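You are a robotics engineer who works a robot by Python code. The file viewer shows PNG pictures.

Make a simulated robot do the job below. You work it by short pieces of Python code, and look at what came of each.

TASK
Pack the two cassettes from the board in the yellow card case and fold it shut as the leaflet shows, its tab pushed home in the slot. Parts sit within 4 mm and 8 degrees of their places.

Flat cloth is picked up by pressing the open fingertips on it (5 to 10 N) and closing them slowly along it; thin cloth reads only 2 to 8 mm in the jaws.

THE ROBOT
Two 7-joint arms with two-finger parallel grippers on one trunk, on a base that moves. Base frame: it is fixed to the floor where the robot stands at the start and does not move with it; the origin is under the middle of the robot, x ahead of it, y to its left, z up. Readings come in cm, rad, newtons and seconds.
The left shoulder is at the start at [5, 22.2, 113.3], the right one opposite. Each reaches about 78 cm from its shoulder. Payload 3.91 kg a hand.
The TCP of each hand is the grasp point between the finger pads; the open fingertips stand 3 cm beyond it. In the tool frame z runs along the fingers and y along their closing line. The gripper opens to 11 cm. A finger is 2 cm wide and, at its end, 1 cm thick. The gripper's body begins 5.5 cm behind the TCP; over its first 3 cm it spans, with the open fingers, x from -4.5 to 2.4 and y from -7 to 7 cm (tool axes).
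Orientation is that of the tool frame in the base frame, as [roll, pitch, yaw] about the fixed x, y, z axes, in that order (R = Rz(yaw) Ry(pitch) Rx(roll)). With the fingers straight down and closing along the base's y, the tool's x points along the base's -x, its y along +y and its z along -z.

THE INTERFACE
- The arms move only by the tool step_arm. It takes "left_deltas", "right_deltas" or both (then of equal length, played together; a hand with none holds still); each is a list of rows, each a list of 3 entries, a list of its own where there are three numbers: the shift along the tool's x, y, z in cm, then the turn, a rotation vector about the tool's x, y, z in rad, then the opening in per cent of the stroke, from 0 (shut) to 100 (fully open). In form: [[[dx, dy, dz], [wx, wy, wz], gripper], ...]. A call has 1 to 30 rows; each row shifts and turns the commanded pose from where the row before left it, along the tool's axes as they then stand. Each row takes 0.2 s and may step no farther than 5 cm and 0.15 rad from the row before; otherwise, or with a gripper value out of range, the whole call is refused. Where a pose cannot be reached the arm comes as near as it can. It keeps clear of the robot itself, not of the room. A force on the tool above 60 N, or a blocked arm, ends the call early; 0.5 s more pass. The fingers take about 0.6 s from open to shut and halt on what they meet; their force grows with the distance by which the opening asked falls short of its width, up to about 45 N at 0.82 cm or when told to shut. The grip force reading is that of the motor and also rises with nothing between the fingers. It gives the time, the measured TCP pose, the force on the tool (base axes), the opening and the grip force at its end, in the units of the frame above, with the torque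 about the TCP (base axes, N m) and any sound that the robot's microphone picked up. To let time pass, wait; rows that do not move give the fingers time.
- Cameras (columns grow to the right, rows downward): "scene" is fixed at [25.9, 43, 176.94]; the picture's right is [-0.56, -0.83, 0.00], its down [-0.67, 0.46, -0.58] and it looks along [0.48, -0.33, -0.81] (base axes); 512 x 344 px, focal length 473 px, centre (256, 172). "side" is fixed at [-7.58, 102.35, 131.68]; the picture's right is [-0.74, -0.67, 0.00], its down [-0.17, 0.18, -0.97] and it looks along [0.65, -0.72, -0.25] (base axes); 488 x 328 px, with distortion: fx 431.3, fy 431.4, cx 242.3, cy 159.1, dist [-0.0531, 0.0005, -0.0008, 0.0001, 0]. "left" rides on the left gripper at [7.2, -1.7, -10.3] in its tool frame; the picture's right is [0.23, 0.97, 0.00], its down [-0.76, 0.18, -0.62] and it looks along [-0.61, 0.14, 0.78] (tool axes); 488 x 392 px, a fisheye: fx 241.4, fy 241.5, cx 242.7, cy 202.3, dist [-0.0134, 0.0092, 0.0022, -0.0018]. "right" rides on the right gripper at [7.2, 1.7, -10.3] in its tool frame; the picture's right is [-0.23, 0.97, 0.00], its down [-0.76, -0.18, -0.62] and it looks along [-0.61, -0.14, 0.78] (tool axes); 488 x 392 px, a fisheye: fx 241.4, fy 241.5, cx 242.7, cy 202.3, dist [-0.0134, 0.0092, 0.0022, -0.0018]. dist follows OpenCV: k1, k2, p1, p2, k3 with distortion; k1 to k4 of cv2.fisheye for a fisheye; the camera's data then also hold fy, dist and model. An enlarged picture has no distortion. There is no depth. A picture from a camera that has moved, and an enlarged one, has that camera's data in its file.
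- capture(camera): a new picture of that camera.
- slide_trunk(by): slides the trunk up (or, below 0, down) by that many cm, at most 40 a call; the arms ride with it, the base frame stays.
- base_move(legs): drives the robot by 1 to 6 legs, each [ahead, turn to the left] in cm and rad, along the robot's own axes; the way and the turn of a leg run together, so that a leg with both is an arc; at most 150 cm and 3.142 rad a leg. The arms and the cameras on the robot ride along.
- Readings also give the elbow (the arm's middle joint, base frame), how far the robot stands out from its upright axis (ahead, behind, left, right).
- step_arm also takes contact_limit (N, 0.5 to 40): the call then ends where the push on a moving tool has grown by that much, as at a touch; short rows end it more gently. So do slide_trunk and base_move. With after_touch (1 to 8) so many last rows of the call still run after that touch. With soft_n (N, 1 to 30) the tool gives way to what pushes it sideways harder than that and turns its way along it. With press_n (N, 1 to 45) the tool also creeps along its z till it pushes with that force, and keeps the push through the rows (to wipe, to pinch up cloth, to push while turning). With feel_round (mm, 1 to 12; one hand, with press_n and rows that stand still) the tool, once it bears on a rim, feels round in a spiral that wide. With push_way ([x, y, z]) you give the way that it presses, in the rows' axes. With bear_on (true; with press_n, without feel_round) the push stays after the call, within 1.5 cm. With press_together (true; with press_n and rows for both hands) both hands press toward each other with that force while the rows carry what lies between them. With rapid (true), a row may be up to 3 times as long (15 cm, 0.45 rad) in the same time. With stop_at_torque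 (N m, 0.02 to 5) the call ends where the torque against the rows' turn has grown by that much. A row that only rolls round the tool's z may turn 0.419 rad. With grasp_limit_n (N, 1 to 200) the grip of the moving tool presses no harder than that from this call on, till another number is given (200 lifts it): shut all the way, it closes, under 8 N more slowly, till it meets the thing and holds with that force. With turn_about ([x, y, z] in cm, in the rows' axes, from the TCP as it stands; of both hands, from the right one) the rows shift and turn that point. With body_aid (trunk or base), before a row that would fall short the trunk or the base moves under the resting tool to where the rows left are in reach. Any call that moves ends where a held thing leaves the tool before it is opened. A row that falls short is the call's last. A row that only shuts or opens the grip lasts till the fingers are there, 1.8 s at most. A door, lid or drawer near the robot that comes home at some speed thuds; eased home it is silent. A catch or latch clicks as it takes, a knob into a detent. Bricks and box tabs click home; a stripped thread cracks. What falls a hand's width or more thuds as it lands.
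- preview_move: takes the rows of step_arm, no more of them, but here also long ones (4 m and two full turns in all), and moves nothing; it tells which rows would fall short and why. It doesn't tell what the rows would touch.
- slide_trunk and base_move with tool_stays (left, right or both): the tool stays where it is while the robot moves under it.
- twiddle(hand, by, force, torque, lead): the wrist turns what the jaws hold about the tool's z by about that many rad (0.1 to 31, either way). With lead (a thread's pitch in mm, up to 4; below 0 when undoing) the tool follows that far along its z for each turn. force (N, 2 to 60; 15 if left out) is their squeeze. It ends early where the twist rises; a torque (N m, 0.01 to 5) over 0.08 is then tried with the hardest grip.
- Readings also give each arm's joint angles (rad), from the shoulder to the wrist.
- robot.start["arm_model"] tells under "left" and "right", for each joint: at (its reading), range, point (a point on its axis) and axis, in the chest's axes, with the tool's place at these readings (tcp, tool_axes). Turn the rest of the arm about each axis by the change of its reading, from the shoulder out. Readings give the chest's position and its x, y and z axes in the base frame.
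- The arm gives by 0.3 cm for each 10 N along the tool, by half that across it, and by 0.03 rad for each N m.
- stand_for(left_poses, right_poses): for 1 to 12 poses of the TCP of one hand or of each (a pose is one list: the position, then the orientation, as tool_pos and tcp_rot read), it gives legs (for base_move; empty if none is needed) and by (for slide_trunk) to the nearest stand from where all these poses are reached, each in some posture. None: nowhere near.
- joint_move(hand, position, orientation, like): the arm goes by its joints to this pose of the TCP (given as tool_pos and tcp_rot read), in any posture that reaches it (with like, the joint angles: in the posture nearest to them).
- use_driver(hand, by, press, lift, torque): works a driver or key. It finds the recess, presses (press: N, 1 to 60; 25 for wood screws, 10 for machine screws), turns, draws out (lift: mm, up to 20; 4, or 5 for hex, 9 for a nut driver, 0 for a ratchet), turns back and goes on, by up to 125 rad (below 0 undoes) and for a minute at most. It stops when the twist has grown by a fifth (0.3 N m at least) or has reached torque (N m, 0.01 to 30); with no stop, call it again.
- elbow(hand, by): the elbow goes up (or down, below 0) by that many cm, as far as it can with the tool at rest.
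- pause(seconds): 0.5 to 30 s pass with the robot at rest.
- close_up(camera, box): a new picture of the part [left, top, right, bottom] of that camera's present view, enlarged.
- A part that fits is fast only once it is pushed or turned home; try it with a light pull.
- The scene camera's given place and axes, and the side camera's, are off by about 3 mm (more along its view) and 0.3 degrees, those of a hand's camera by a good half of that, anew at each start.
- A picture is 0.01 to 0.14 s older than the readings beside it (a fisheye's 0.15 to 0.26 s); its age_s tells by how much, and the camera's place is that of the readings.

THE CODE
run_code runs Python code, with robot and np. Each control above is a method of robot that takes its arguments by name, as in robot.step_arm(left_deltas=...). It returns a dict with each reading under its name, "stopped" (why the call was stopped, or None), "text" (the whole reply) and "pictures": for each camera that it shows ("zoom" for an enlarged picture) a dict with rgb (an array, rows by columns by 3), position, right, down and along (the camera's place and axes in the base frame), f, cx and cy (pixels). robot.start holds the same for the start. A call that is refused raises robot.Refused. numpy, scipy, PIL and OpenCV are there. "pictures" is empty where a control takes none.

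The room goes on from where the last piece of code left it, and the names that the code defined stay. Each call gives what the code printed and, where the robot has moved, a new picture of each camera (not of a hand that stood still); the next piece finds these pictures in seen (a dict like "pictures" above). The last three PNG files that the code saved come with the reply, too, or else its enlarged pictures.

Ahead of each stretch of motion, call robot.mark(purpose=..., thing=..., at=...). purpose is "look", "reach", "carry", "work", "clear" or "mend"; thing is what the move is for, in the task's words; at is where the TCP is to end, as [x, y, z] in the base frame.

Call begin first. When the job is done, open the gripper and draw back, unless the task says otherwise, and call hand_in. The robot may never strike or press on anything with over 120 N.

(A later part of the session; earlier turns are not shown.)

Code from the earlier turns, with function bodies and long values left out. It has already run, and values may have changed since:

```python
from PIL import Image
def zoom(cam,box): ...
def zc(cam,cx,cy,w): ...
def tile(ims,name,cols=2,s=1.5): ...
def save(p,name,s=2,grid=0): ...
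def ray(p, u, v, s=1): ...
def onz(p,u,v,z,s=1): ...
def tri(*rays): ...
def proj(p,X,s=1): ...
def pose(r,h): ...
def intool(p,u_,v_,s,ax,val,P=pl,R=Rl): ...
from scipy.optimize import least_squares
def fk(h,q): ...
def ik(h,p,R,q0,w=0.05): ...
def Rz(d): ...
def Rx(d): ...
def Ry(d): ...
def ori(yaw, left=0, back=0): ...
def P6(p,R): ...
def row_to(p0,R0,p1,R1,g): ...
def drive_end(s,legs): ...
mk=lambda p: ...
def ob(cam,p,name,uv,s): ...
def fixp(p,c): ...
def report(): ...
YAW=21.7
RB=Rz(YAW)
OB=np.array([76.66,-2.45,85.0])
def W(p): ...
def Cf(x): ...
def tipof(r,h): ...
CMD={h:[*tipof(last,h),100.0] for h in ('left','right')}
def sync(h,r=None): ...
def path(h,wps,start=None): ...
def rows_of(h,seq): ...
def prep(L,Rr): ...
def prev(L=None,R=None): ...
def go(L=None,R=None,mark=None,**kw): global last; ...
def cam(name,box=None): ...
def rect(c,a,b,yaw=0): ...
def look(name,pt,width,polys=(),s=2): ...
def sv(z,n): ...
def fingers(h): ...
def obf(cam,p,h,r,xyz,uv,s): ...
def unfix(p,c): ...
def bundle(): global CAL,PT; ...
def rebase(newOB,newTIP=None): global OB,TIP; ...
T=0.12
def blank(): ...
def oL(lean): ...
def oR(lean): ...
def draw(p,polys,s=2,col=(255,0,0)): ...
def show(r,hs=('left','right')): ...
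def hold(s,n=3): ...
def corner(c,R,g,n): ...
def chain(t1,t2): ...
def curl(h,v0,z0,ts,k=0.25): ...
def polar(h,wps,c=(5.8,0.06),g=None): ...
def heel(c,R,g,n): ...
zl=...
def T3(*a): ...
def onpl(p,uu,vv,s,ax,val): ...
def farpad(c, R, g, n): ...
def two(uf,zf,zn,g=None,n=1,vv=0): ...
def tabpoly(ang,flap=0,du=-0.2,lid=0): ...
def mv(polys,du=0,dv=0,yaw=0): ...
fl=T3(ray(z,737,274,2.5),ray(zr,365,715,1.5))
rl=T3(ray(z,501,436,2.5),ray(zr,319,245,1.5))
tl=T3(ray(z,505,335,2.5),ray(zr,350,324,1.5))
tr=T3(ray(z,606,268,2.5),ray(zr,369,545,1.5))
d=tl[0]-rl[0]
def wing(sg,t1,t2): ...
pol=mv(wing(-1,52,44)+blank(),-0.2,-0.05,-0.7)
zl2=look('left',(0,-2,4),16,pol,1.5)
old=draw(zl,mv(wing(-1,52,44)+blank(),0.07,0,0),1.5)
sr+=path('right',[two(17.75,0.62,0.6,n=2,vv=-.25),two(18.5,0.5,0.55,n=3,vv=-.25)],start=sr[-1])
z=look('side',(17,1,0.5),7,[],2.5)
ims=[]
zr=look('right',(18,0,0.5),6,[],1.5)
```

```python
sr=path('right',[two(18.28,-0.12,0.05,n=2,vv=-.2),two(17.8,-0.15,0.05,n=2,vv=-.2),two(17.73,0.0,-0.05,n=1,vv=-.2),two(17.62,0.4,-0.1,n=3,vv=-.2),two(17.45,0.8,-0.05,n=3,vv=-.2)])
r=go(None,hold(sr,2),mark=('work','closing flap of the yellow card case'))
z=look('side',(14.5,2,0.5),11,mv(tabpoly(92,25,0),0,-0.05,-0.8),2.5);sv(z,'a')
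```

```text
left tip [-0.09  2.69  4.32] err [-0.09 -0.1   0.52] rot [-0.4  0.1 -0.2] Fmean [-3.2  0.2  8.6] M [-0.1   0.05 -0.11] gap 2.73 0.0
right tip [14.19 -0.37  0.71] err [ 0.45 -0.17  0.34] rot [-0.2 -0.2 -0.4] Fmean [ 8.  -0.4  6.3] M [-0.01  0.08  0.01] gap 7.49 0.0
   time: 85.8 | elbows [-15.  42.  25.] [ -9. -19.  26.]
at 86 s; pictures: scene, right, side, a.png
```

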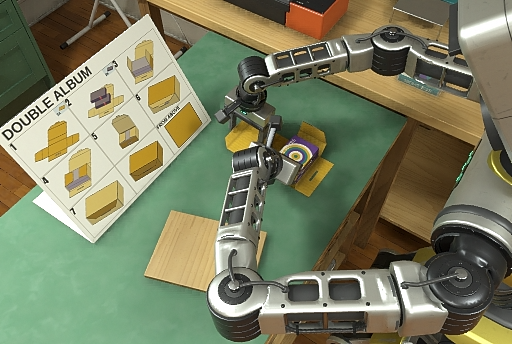

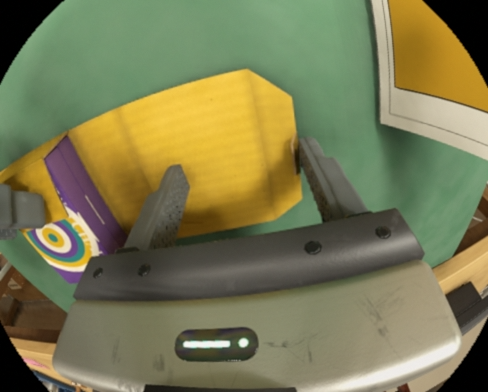

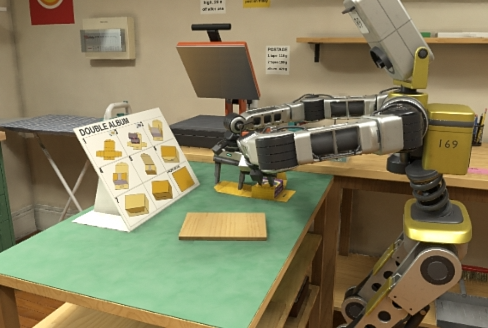

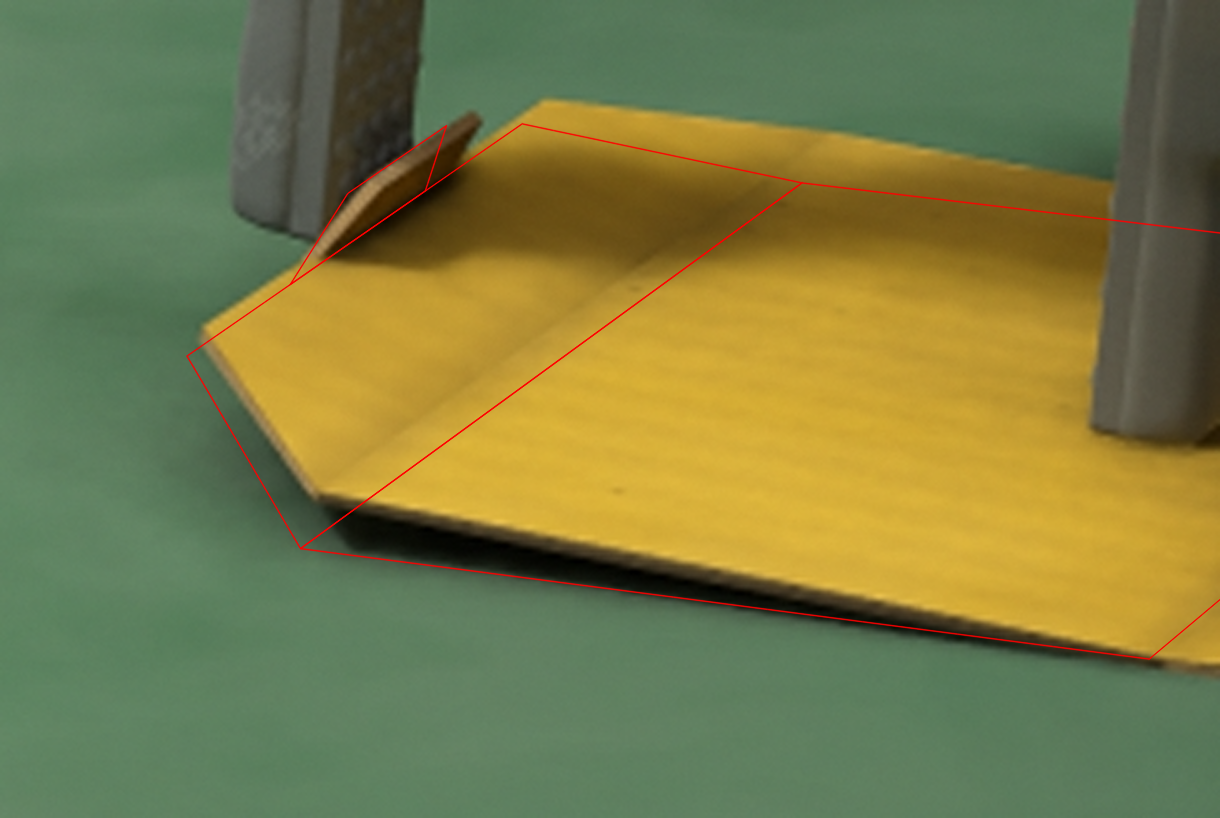

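```python
sr=path('right',[two(17.3,0.9,0.55,n=3,vv=-.2),two(18.25,0.8,0.6,n=3,vv=-.2),two(18.2,0.05,0.3,n=2,vv=-.2)])
r=go(None,hold(sr,2),mark=('work','closing flap of the yellow card case'))
z=look('side',(14.5,2,0.5),11,mv(tabpoly(92,20,0),0,-0.05,-0.8),2.5);sv(z,'a')
```

```text
left tip [-0.12  2.67  4.32] err [-0.12 -0.11  0.52] rot [-0.4  0.1 -0.2] Fmean [-2.8 -0.2  8.9] M [-0.12  0.07 -0.12] gap 2.72 0.0
right tip [14.63 -0.21  0.09] err [ 0.17 -0.01 -0.08] rot [ 0.2 -0.1 -0.1] Fmean [0.1 0.7 0.7] M [-0.   -0.03  0.04] gap 7.5 0.0
   time: 87.9 | elbows [-15.  42.  25.] [-10. -13.  25.]
at 88 s; pictures: scene, right, side, a.png
```

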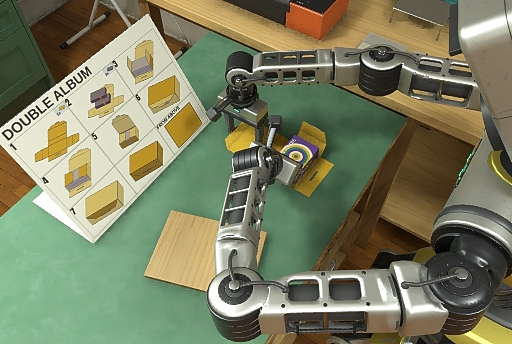

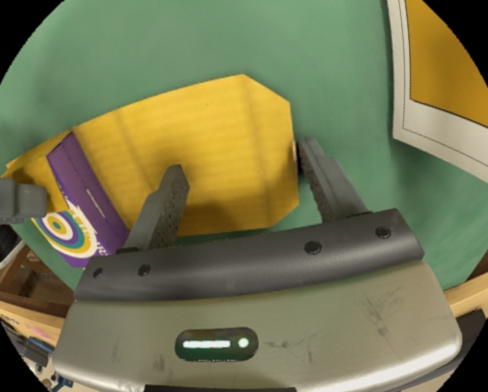

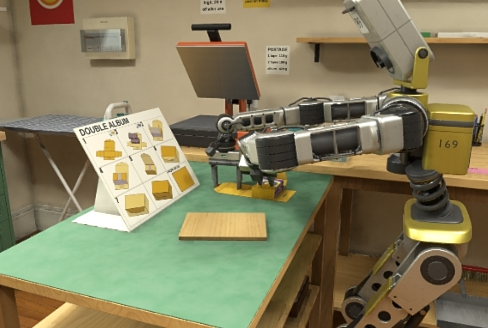

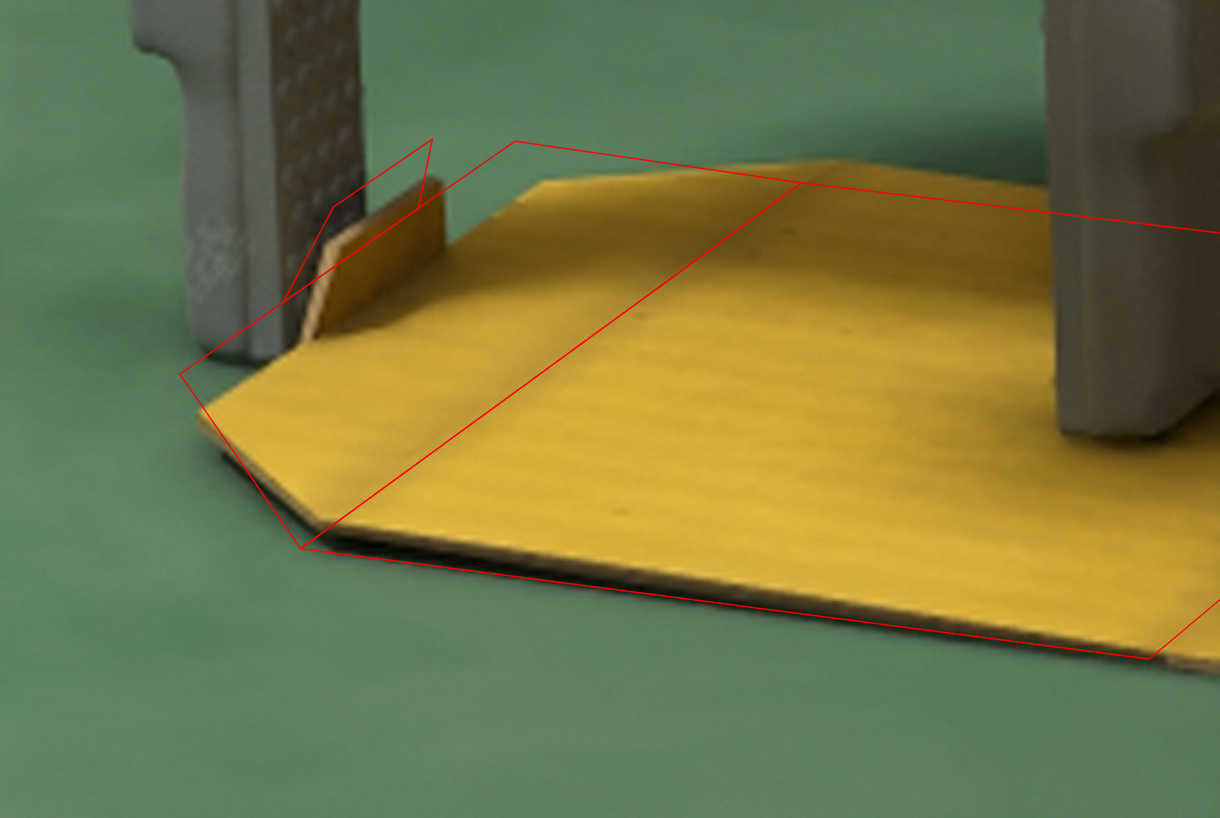

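```python
sr=path('right',[two(18.05,-0.1,0.22,n=1,vv=-.2),two(17.62,-0.1,0.12,n=2,vv=-.2),two(17.52,0.2,-0.03,n=2,vv=-.2),two(17.35,0.6,-0.03,n=3,vv=-.2),two(17.2,0.75,0.25,n=2,vv=-.2),two(17.0,0.92,0.55,n=2,vv=-.2)])
r=go(None,hold(sr,2),mark=('work','closing flap of the yellow card case'))
z=look('side',(14.5,2,0.5),11,mv(tabpoly(92,45,-0.4),0,-0.05,-0.8),2.5);sv(z,'a')
```

```text
left tip [-0.26  2.69  4.28] err [-0.26 -0.1   0.48] rot [-0.4  0.2 -0.3] Fmean [-4.9 -0.   9.4] M [-0.14  0.09 -0.12] gap 2.72 0.0
right tip [13.68 -0.4   0.88] err [ 0.42 -0.2   0.14] rot [-0.1 -0.6 -0.5] Fmean [ 6.  -0.6  1.6] M [-0.02 -0.21 -0.06] gap 7.58 3.2
   time: 90.9 | elbows [-15.  42.  25.] [ -9. -19.  26.]
at 91 s; pictures: scene, right, side, a.png
```

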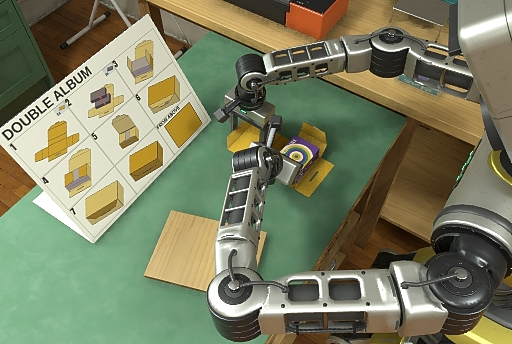

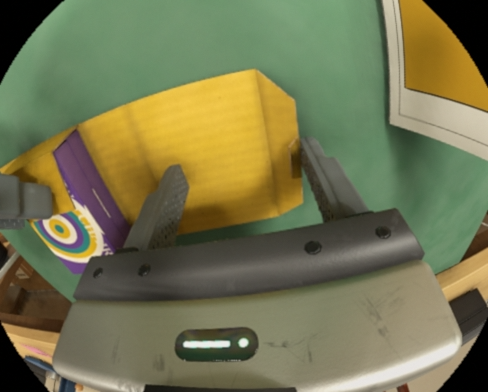

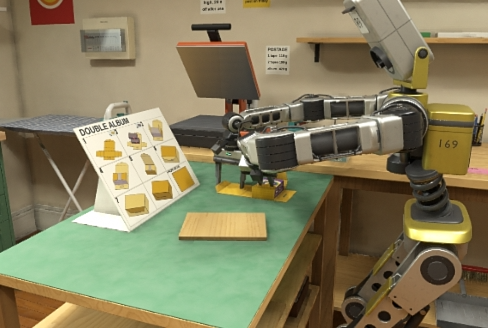

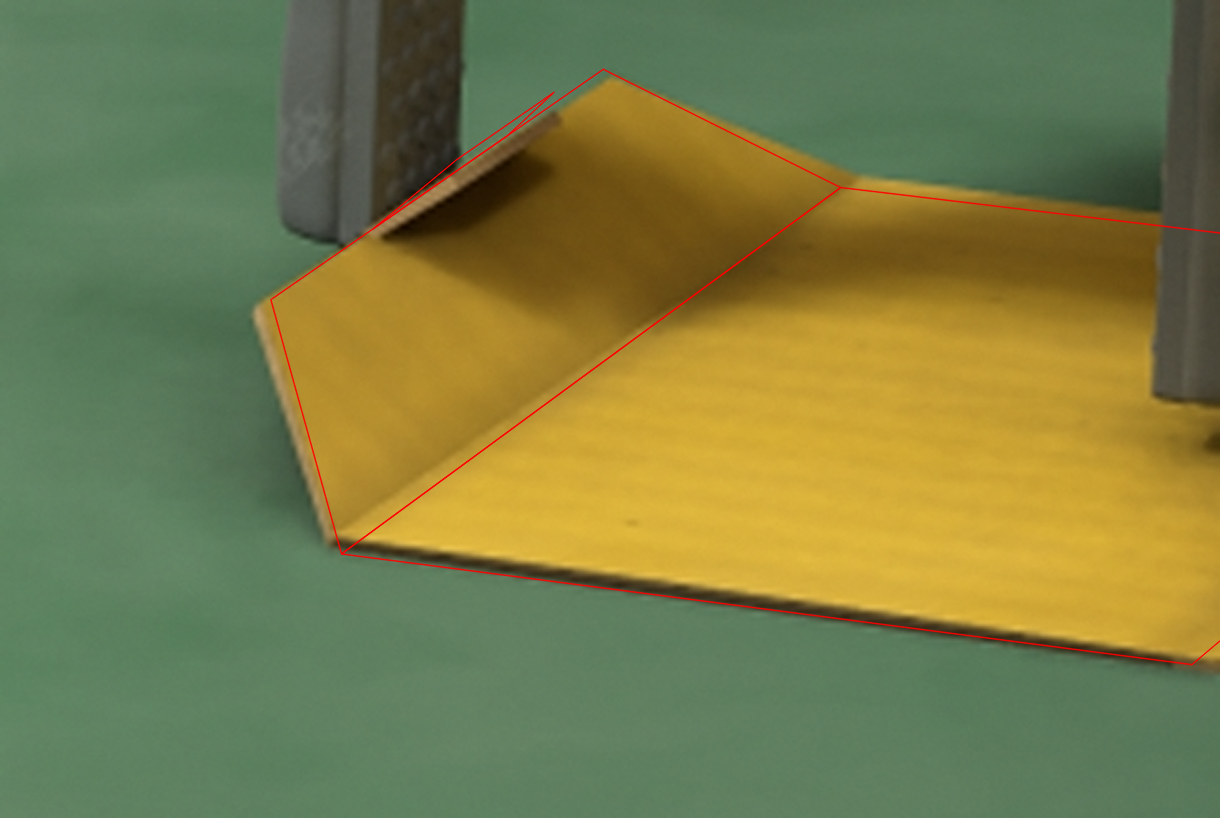

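```python
sr=path('right',[two(16.6,1.33,1.0,n=2,vv=-.25),two(16.05,1.56,1.3,n=2,vv=-.25),two(15.5,1.62,1.4,n=2,vv=-.25),two(15.0,1.54,1.4,n=2,vv=-.25),two(14.6,1.34,1.3,n=2,vv=-.25)])
r=go(None,hold(sr,2),mark=('work','closing flap of the yellow card case'))
z=look('side',(14,2,1),11,mv(tabpoly(92,120,-0.4),0,-0.05,-0.8),2.5);sv(z,'a')
```

```text
left tip [-0.25  2.68  4.29] err [-0.25 -0.11  0.49] rot [-0.4  0.2 -0.3] Fmean [-3.6  0.3  8.8] M [-0.13  0.1  -0.1 ] gap 2.72 0.1
right tip [10.99 -0.29  1.35] err [ 0.13 -0.04  0.03] rot [ 0.2 -0.  -0.1] Fmean [1.1 0.8 1.5] M [ 0.01 -0.08  0.  ] gap 7.51 0.4
   time: 93.4 | elbows [-15.  42.  25.] [-10. -20.  26.]
at 93 s; pictures: scene, right, side, a.png
```

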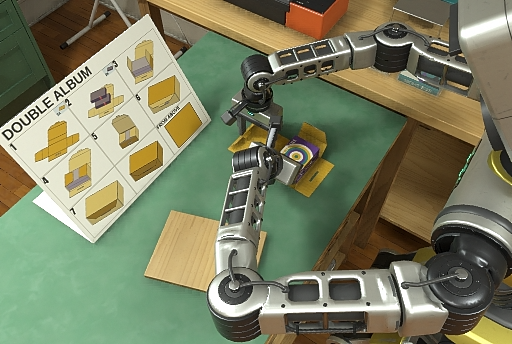

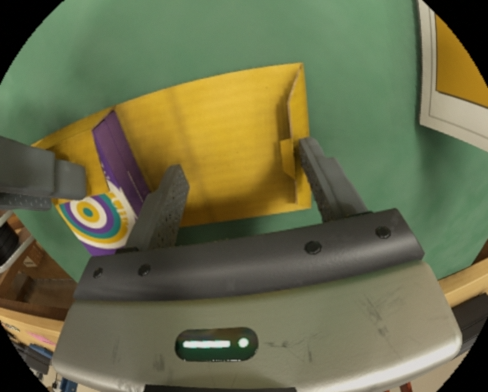

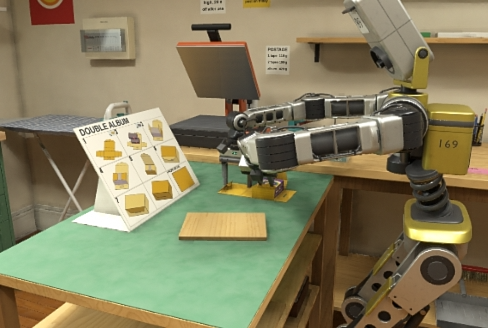

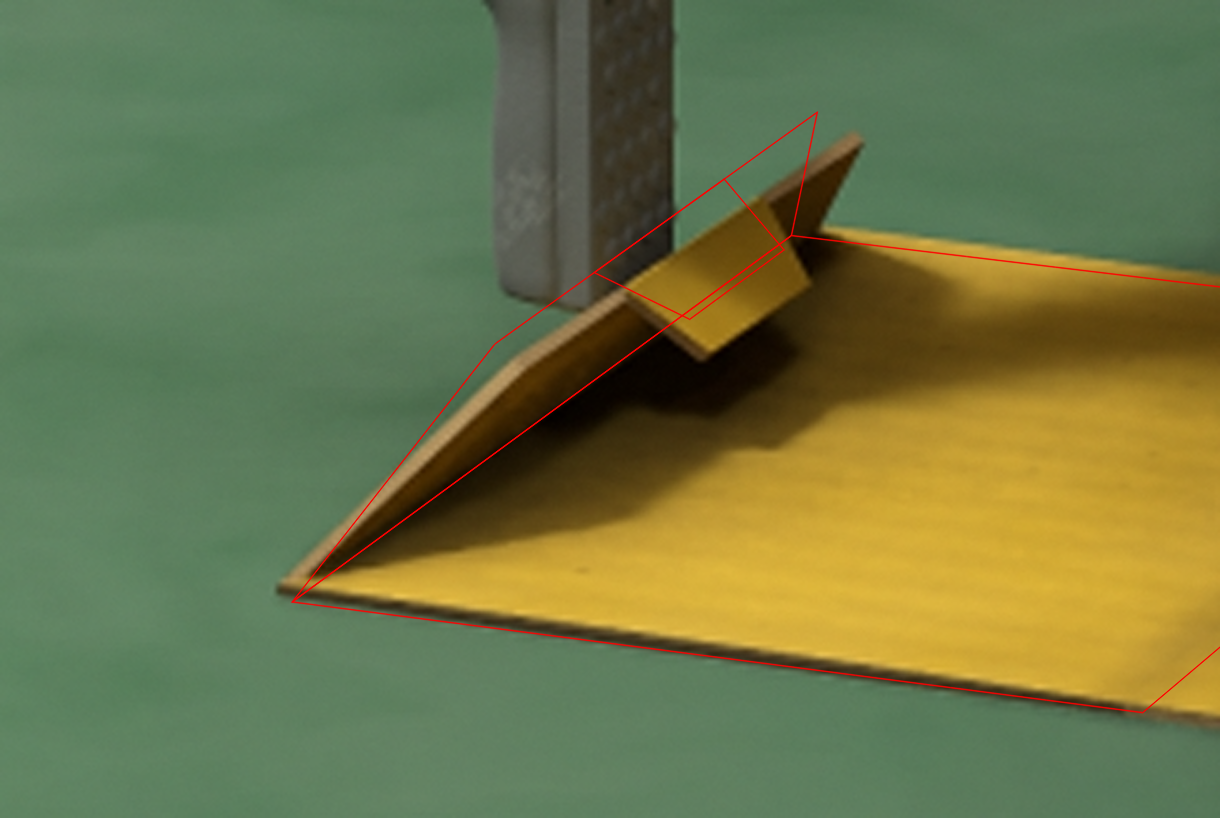

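```python
def pl(r_,a,n): 
    uu=7.45+r_*np.cos(np.radians(a));zz=-0.1+r_*np.sin(np.radians(a));return two(uu,zz,zz,n=n,vv=-.3)
sr=path('right',[pl(7.8,19,2),pl(7.85,31,2),pl(7.75,43,2),pl(7.6,55,3)])
sr+=path('right',[((9.5,-1.5,9.5),oR(7),60,3),((7,-7,11.5),oR(15),45,4)],start=sr[-1])
if 'every' in prev(None,sr):
    r=go(None,sr,mark=('work','lid of the yellow card case'))
    z=look('side',(11,2,2),16,mv(tabpoly(92,62,-0.4,20),0,-0.0,-1.3),2.5);sv(z,'a')
    zl=look('left',(0,-1,2),18,[],2.5);sv(zl,'b')
    zs=look('side',(-1.5,0,2),17,[],3);sv(zs,'c')
```

```text
preview: every row is in reach
left tip [-0.21  2.69  4.28] err [-0.21 -0.1   0.48] rot [-0.4  0.1 -0.2] F [-2.8 -0.2  8.5] M [-0.13  0.06 -0.05] gap 2.72 0.2
right tip [ 7.27 -7.04 11.52] err [ 0.27 -0.04  0.02] rot [ 0.1 -0.1 -0.1] F [ 0.4 -0.6 -0.1] M [-0.01 -0.02 -0.01] gap 4.91 0.0
   time: 97.2 | elbows [-15.  42.  25.] [-13. -33.  29.]
at 97 s; pictures: scene, right, side, a.png, b.png, c.png
```

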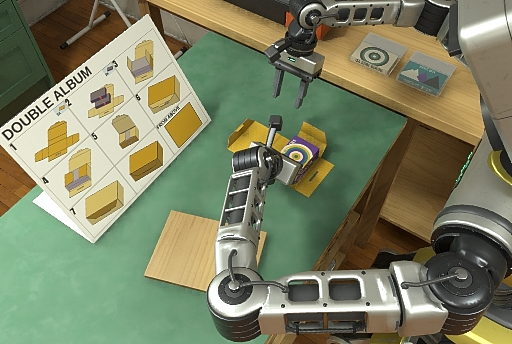

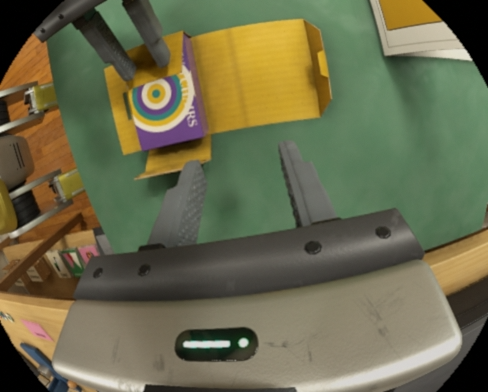

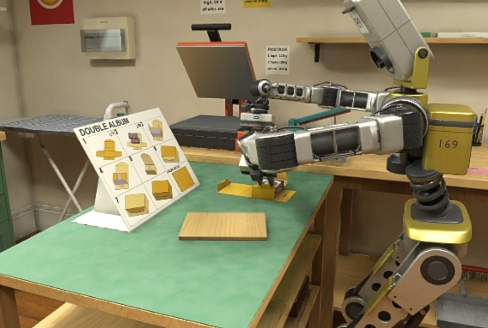

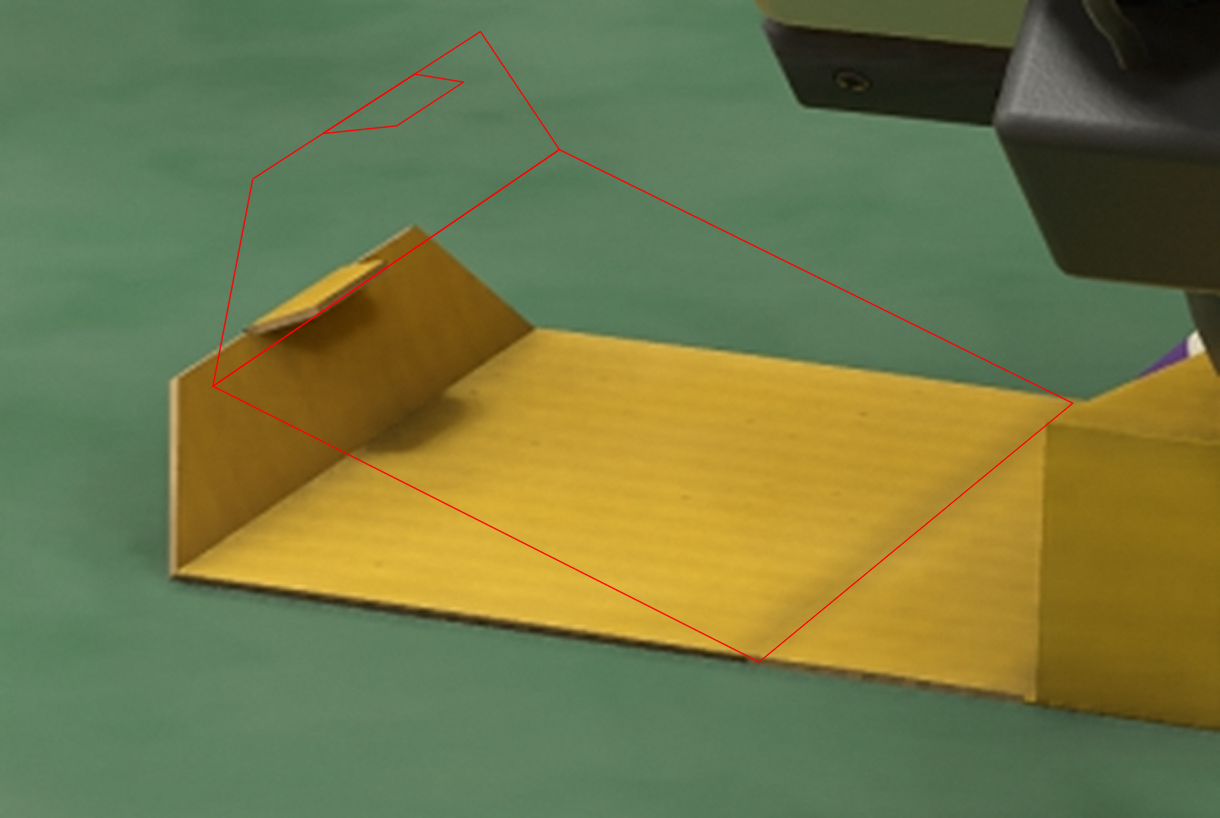

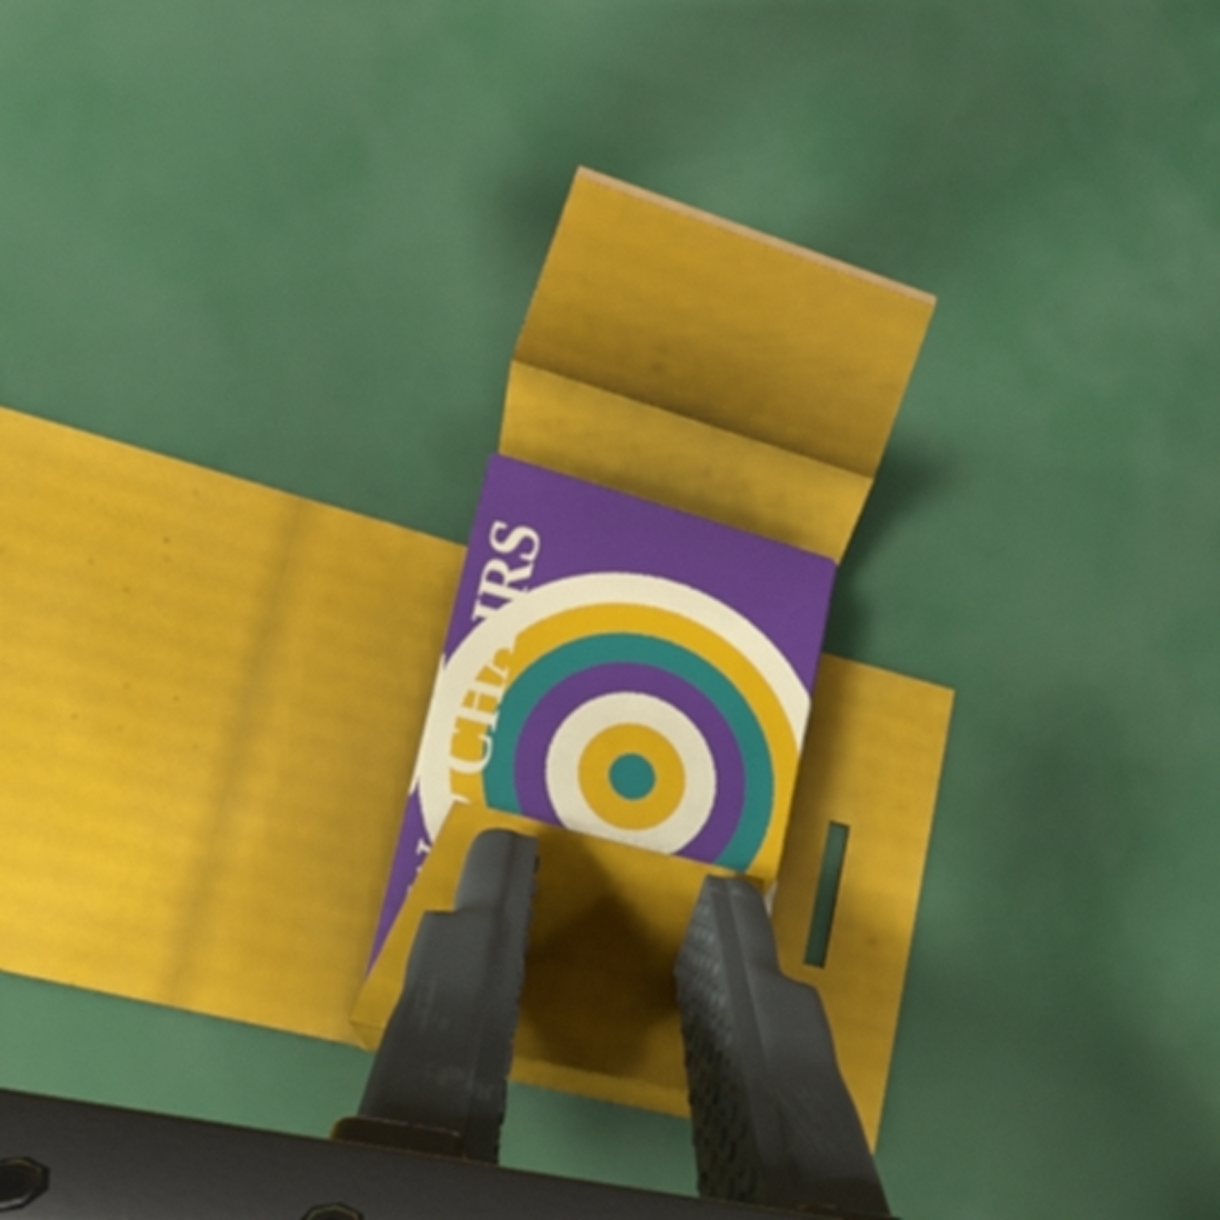

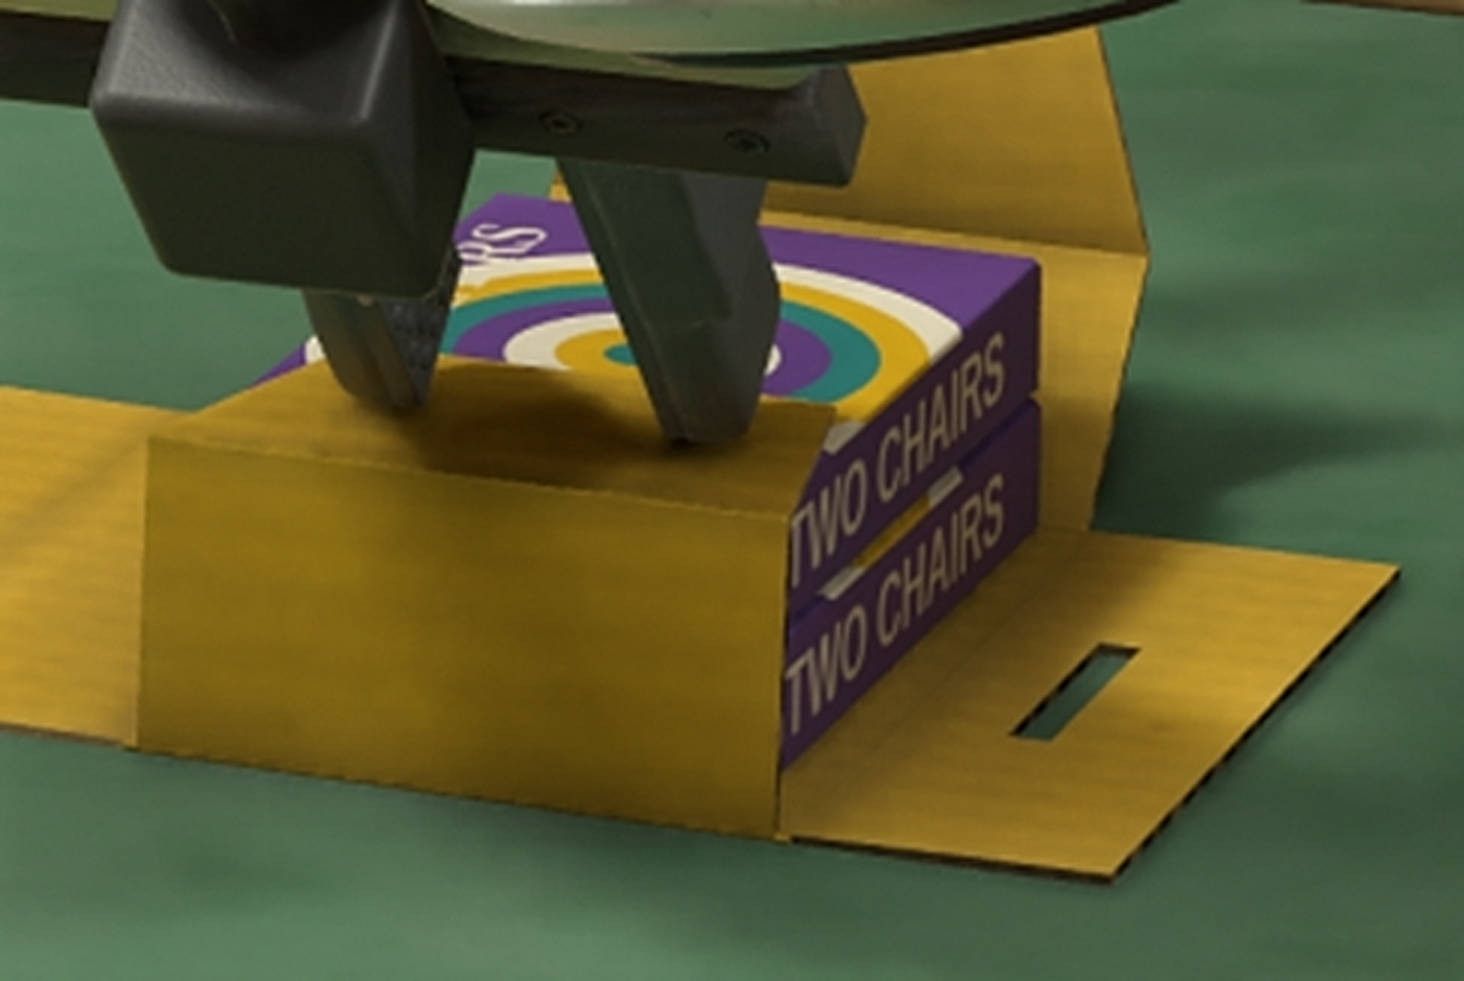

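```python
def fit2d(obs):
    def f(x): return np.concatenate([(proj(p,W(Rz(x[2])@np.array(m,float)+[x[0],x[1],0]),s)[0]-uv)/s/p['f']*np.linalg.norm(W(m)-p['position']) for p,s,m,uv in obs])
    s=least_squares(f,[0,0,0]);print(s.x,'res',s.fun);return s.x
x=fit2d([(zs,3,(-7.69,-5.7,T),(1399,567)),(zs,3,(-7.69,5.7,T),(1113,875)),(z,2.5,(15.97,5.7,.2),(176,573)),(z,2.5,(15.97,-5.7,.2),(536,328)),(zl,2.5,(-7.69,-5.7,T),(955,690)),(zl,2.5,(-7.69,5.7,T),(876,1153)),(zs,3,(-3.95,5.7,T),(791,837))])
xc=fit2d([(zs,3,(-3.48,-5.42,3.5),(1039,261)),(zs,3,(3.48,-5.42,3.5),(499,192)),(zl,2.5,(-3.48,-5.42,3.5),(839,560)),(zl,2.5,(3.48,-5.42,3.5),(491,452)),(zl,2.5,(-.24,0,3.52),(631,777))])
xc=fit2d([(zs,3,(-3.48,-5.42,3.5),(1039,261)),(zs,3,(3.48,-5.42,3.5),(499,192)),(zl,2.5,(-3.48,-5.42,3.5),(839,560)),(zl,2.5,(3.48,-5.42,3.5),(491,452))])
def reframe(x):
    global OB,RB,YAW
    t=np.array([x[0],x[1],0]);Q=Rz(x[2])
    for h in CMD: CMD[h][0]=Q.T@(CMD[h][0]-t);CMD[h][1]=Q.T@CMD[h][1]
    OB=W(t);YAW+=x[2];RB=Rz(YAW)
reframe(x)
pol=blank()+[rect((0.25,0,3.52),7,10.9)]+tabpoly(92,66,0,0.5)
Image.fromarray(draw(zl,pol,2.5)).save('a.png');Image.fromarray(draw(z,pol,2.5)).save('b.png');sv(look('right',(0,0,2),17,pol,2.5),'c')
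print(CMD['left'])
```

```text
[-0.31  0.11 -2.27] res [ 0.03  0.03  0.02  0.05 -0.02 -0.02 -0.03 -0.04  0.01  0.   -0.01 -0.01  0.01 -0.03]
[-0.05  0.03 -2.2 ] res [ 0.02 -0.03 -0.1   0.01  0.04 -0.01  0.06  0.01 -0.04 -0.01]
[-0.01  0.03 -2.55] res [ 0.01 -0.03 -0.1  -0.    0.02  0.01  0.06 -0.02]
[array([0.2 , 2.69, 3.8 ]), array([[ 0.03, -1.  ,  0.03],
       [-0.73, -0.04, -0.68],
       [ 0.68, -0.  , -0.73]]), 25.0]
at 97 s; pictures: a.png, b.png, c.png
```

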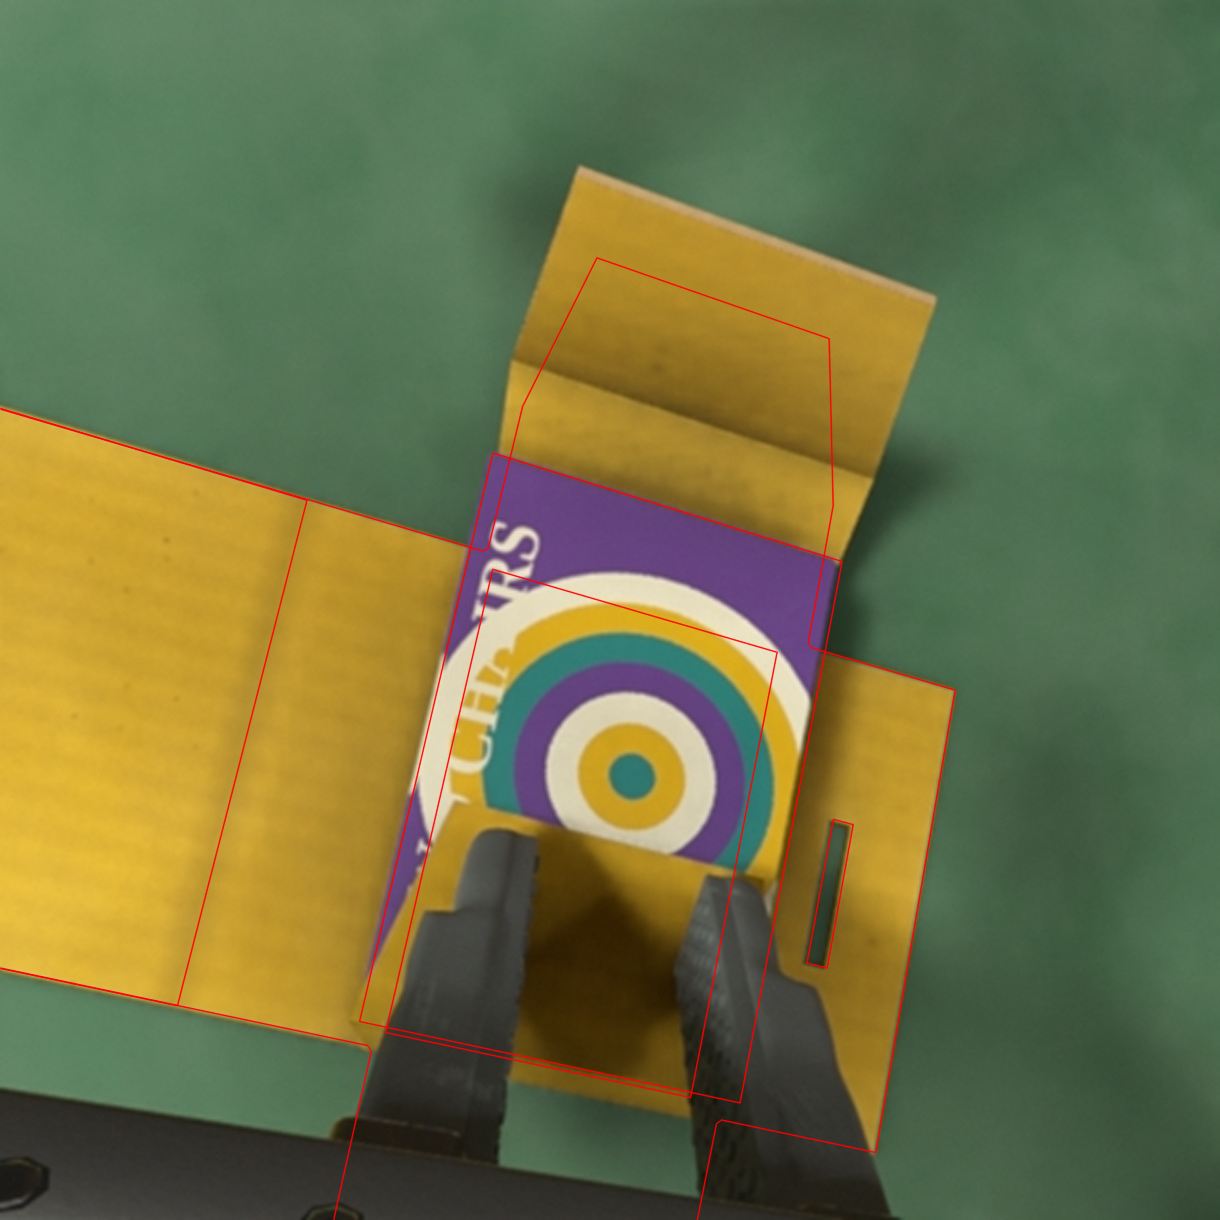

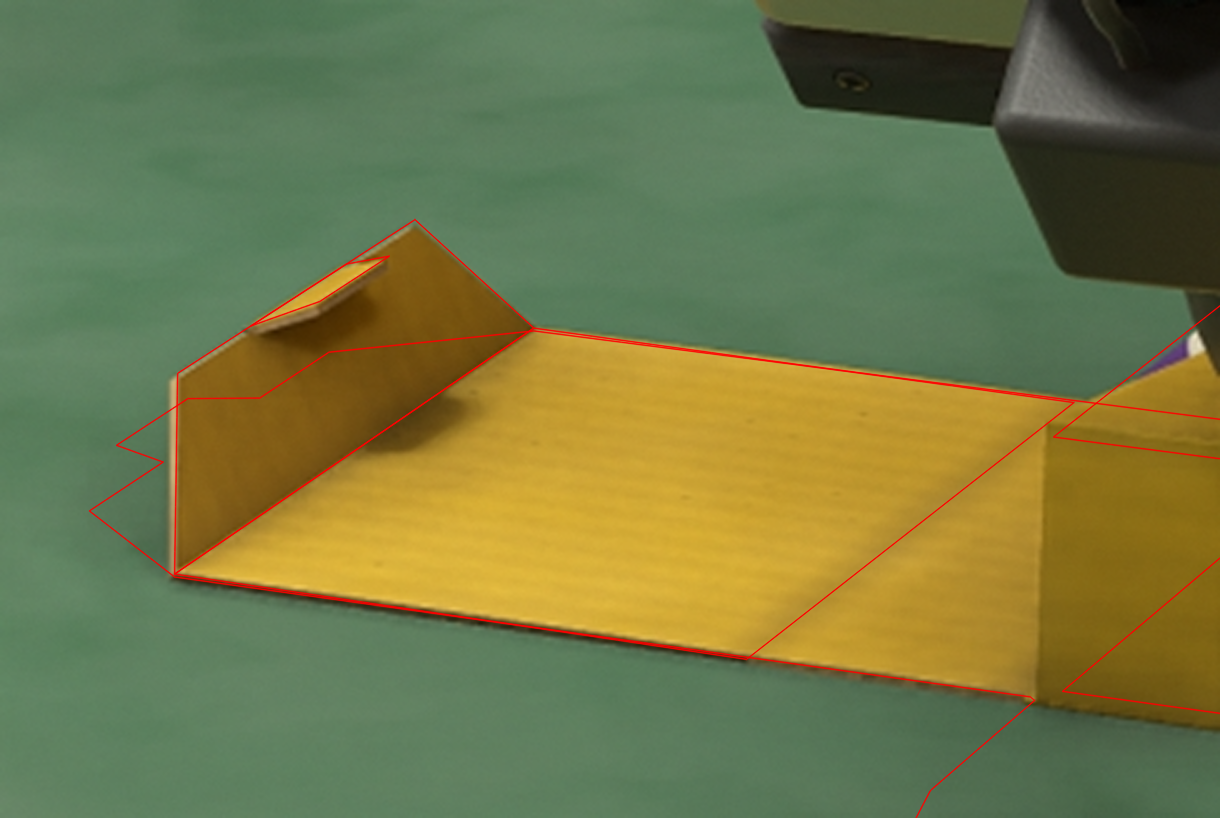

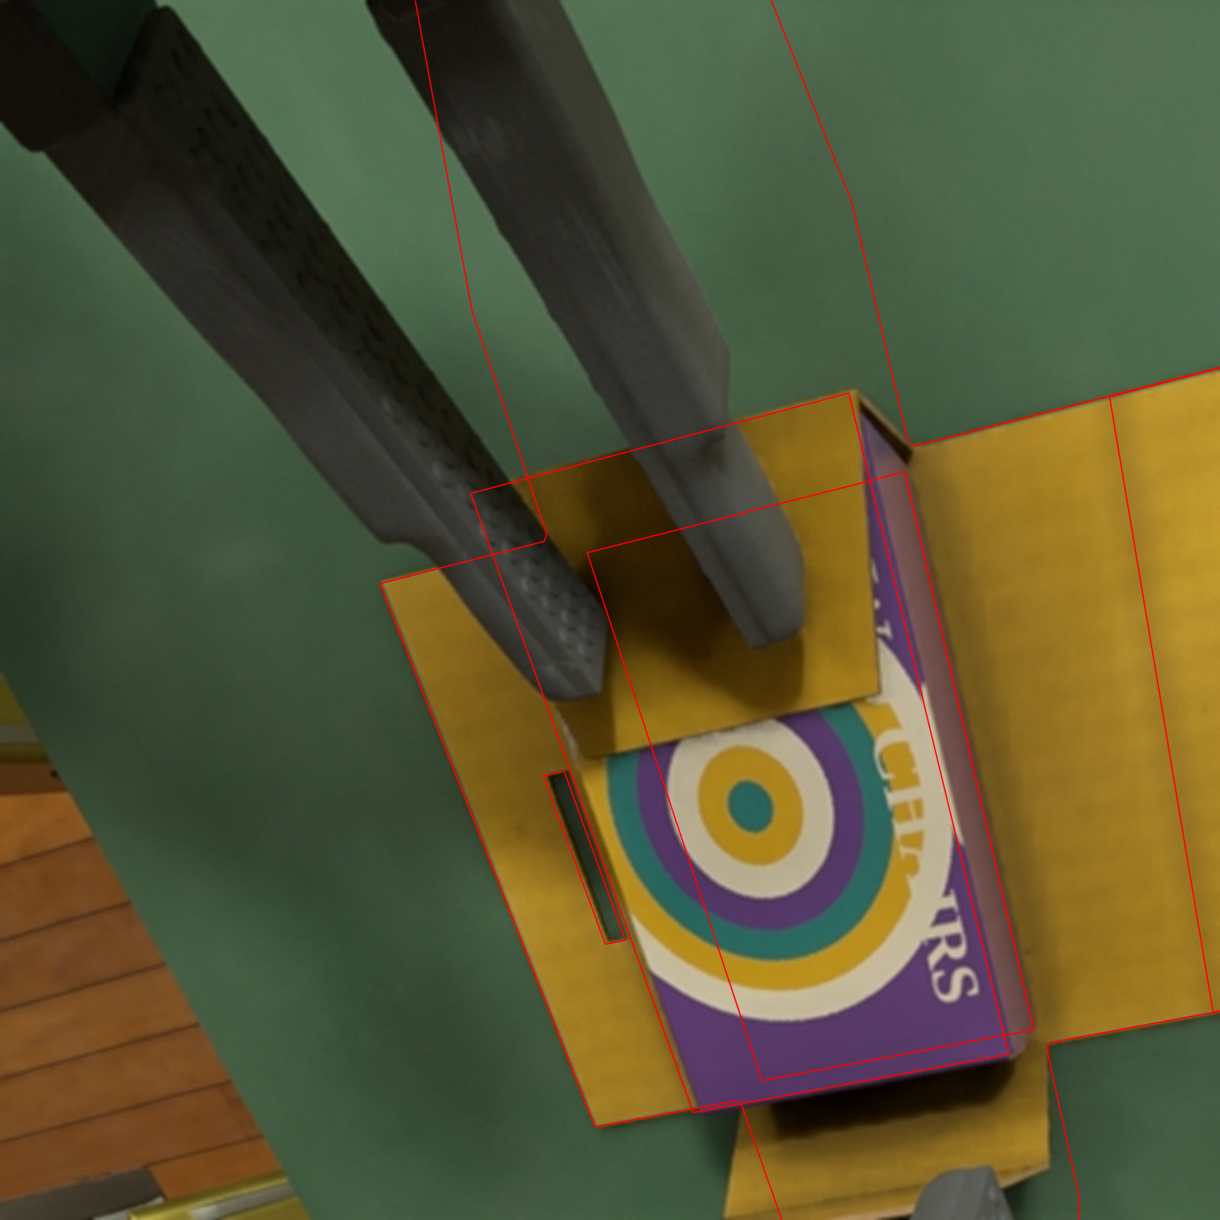

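```python
def oF(back,left=0): return ori(-180,left,back)
VF=-1.3
sr=path('right',[((-1,-9,11.5),ori(-120,-10),50,5),((-8,-5,6.5),ori(-162,-3),55,7),((-9.2,VF-.3,1.5),oF(-1),55,5),((-9.05,VF,-0.15),oF(-1.5),55,3)])
sl=path('left',[(CMD['left'][0]+[-0.3,0,-0.28],None,None,4)])
if 'every' in prev(sl,sr):
    r=go(sl,hold(sr,3),mark=('reach','front wall of the yellow card case','right'))
    sv(look('right',(-7.7,VF,0),11,[],2),'a')
    sv(look('side',(-7,0,1),13,blank()+fingers('right'),2.5),'b')
```

```text
preview: every row is in reach
left tip [0.   2.54 4.27] err [ 0.1  -0.15  0.75] rot [-0.7 -0.2 -0.1] Fmean [-0.3 -0.3 13.3] M [-0.17  0.04 -0.1 ] gap 2.72 0.1
right tip [-9.03 -1.36 -0.08] err [ 0.02 -0.06  0.07] rot [ 0.1 -0.4  0.1] Fmean [-1.3 -1.3  4.2] M [ 0.01 -0.01  0.01] gap 5.94 0.0
   time: 101.9 | elbows [-16.  42.  25.] [-10. -30.  26.]
at 102 s; pictures: scene, right, side, a.png, b.png
```

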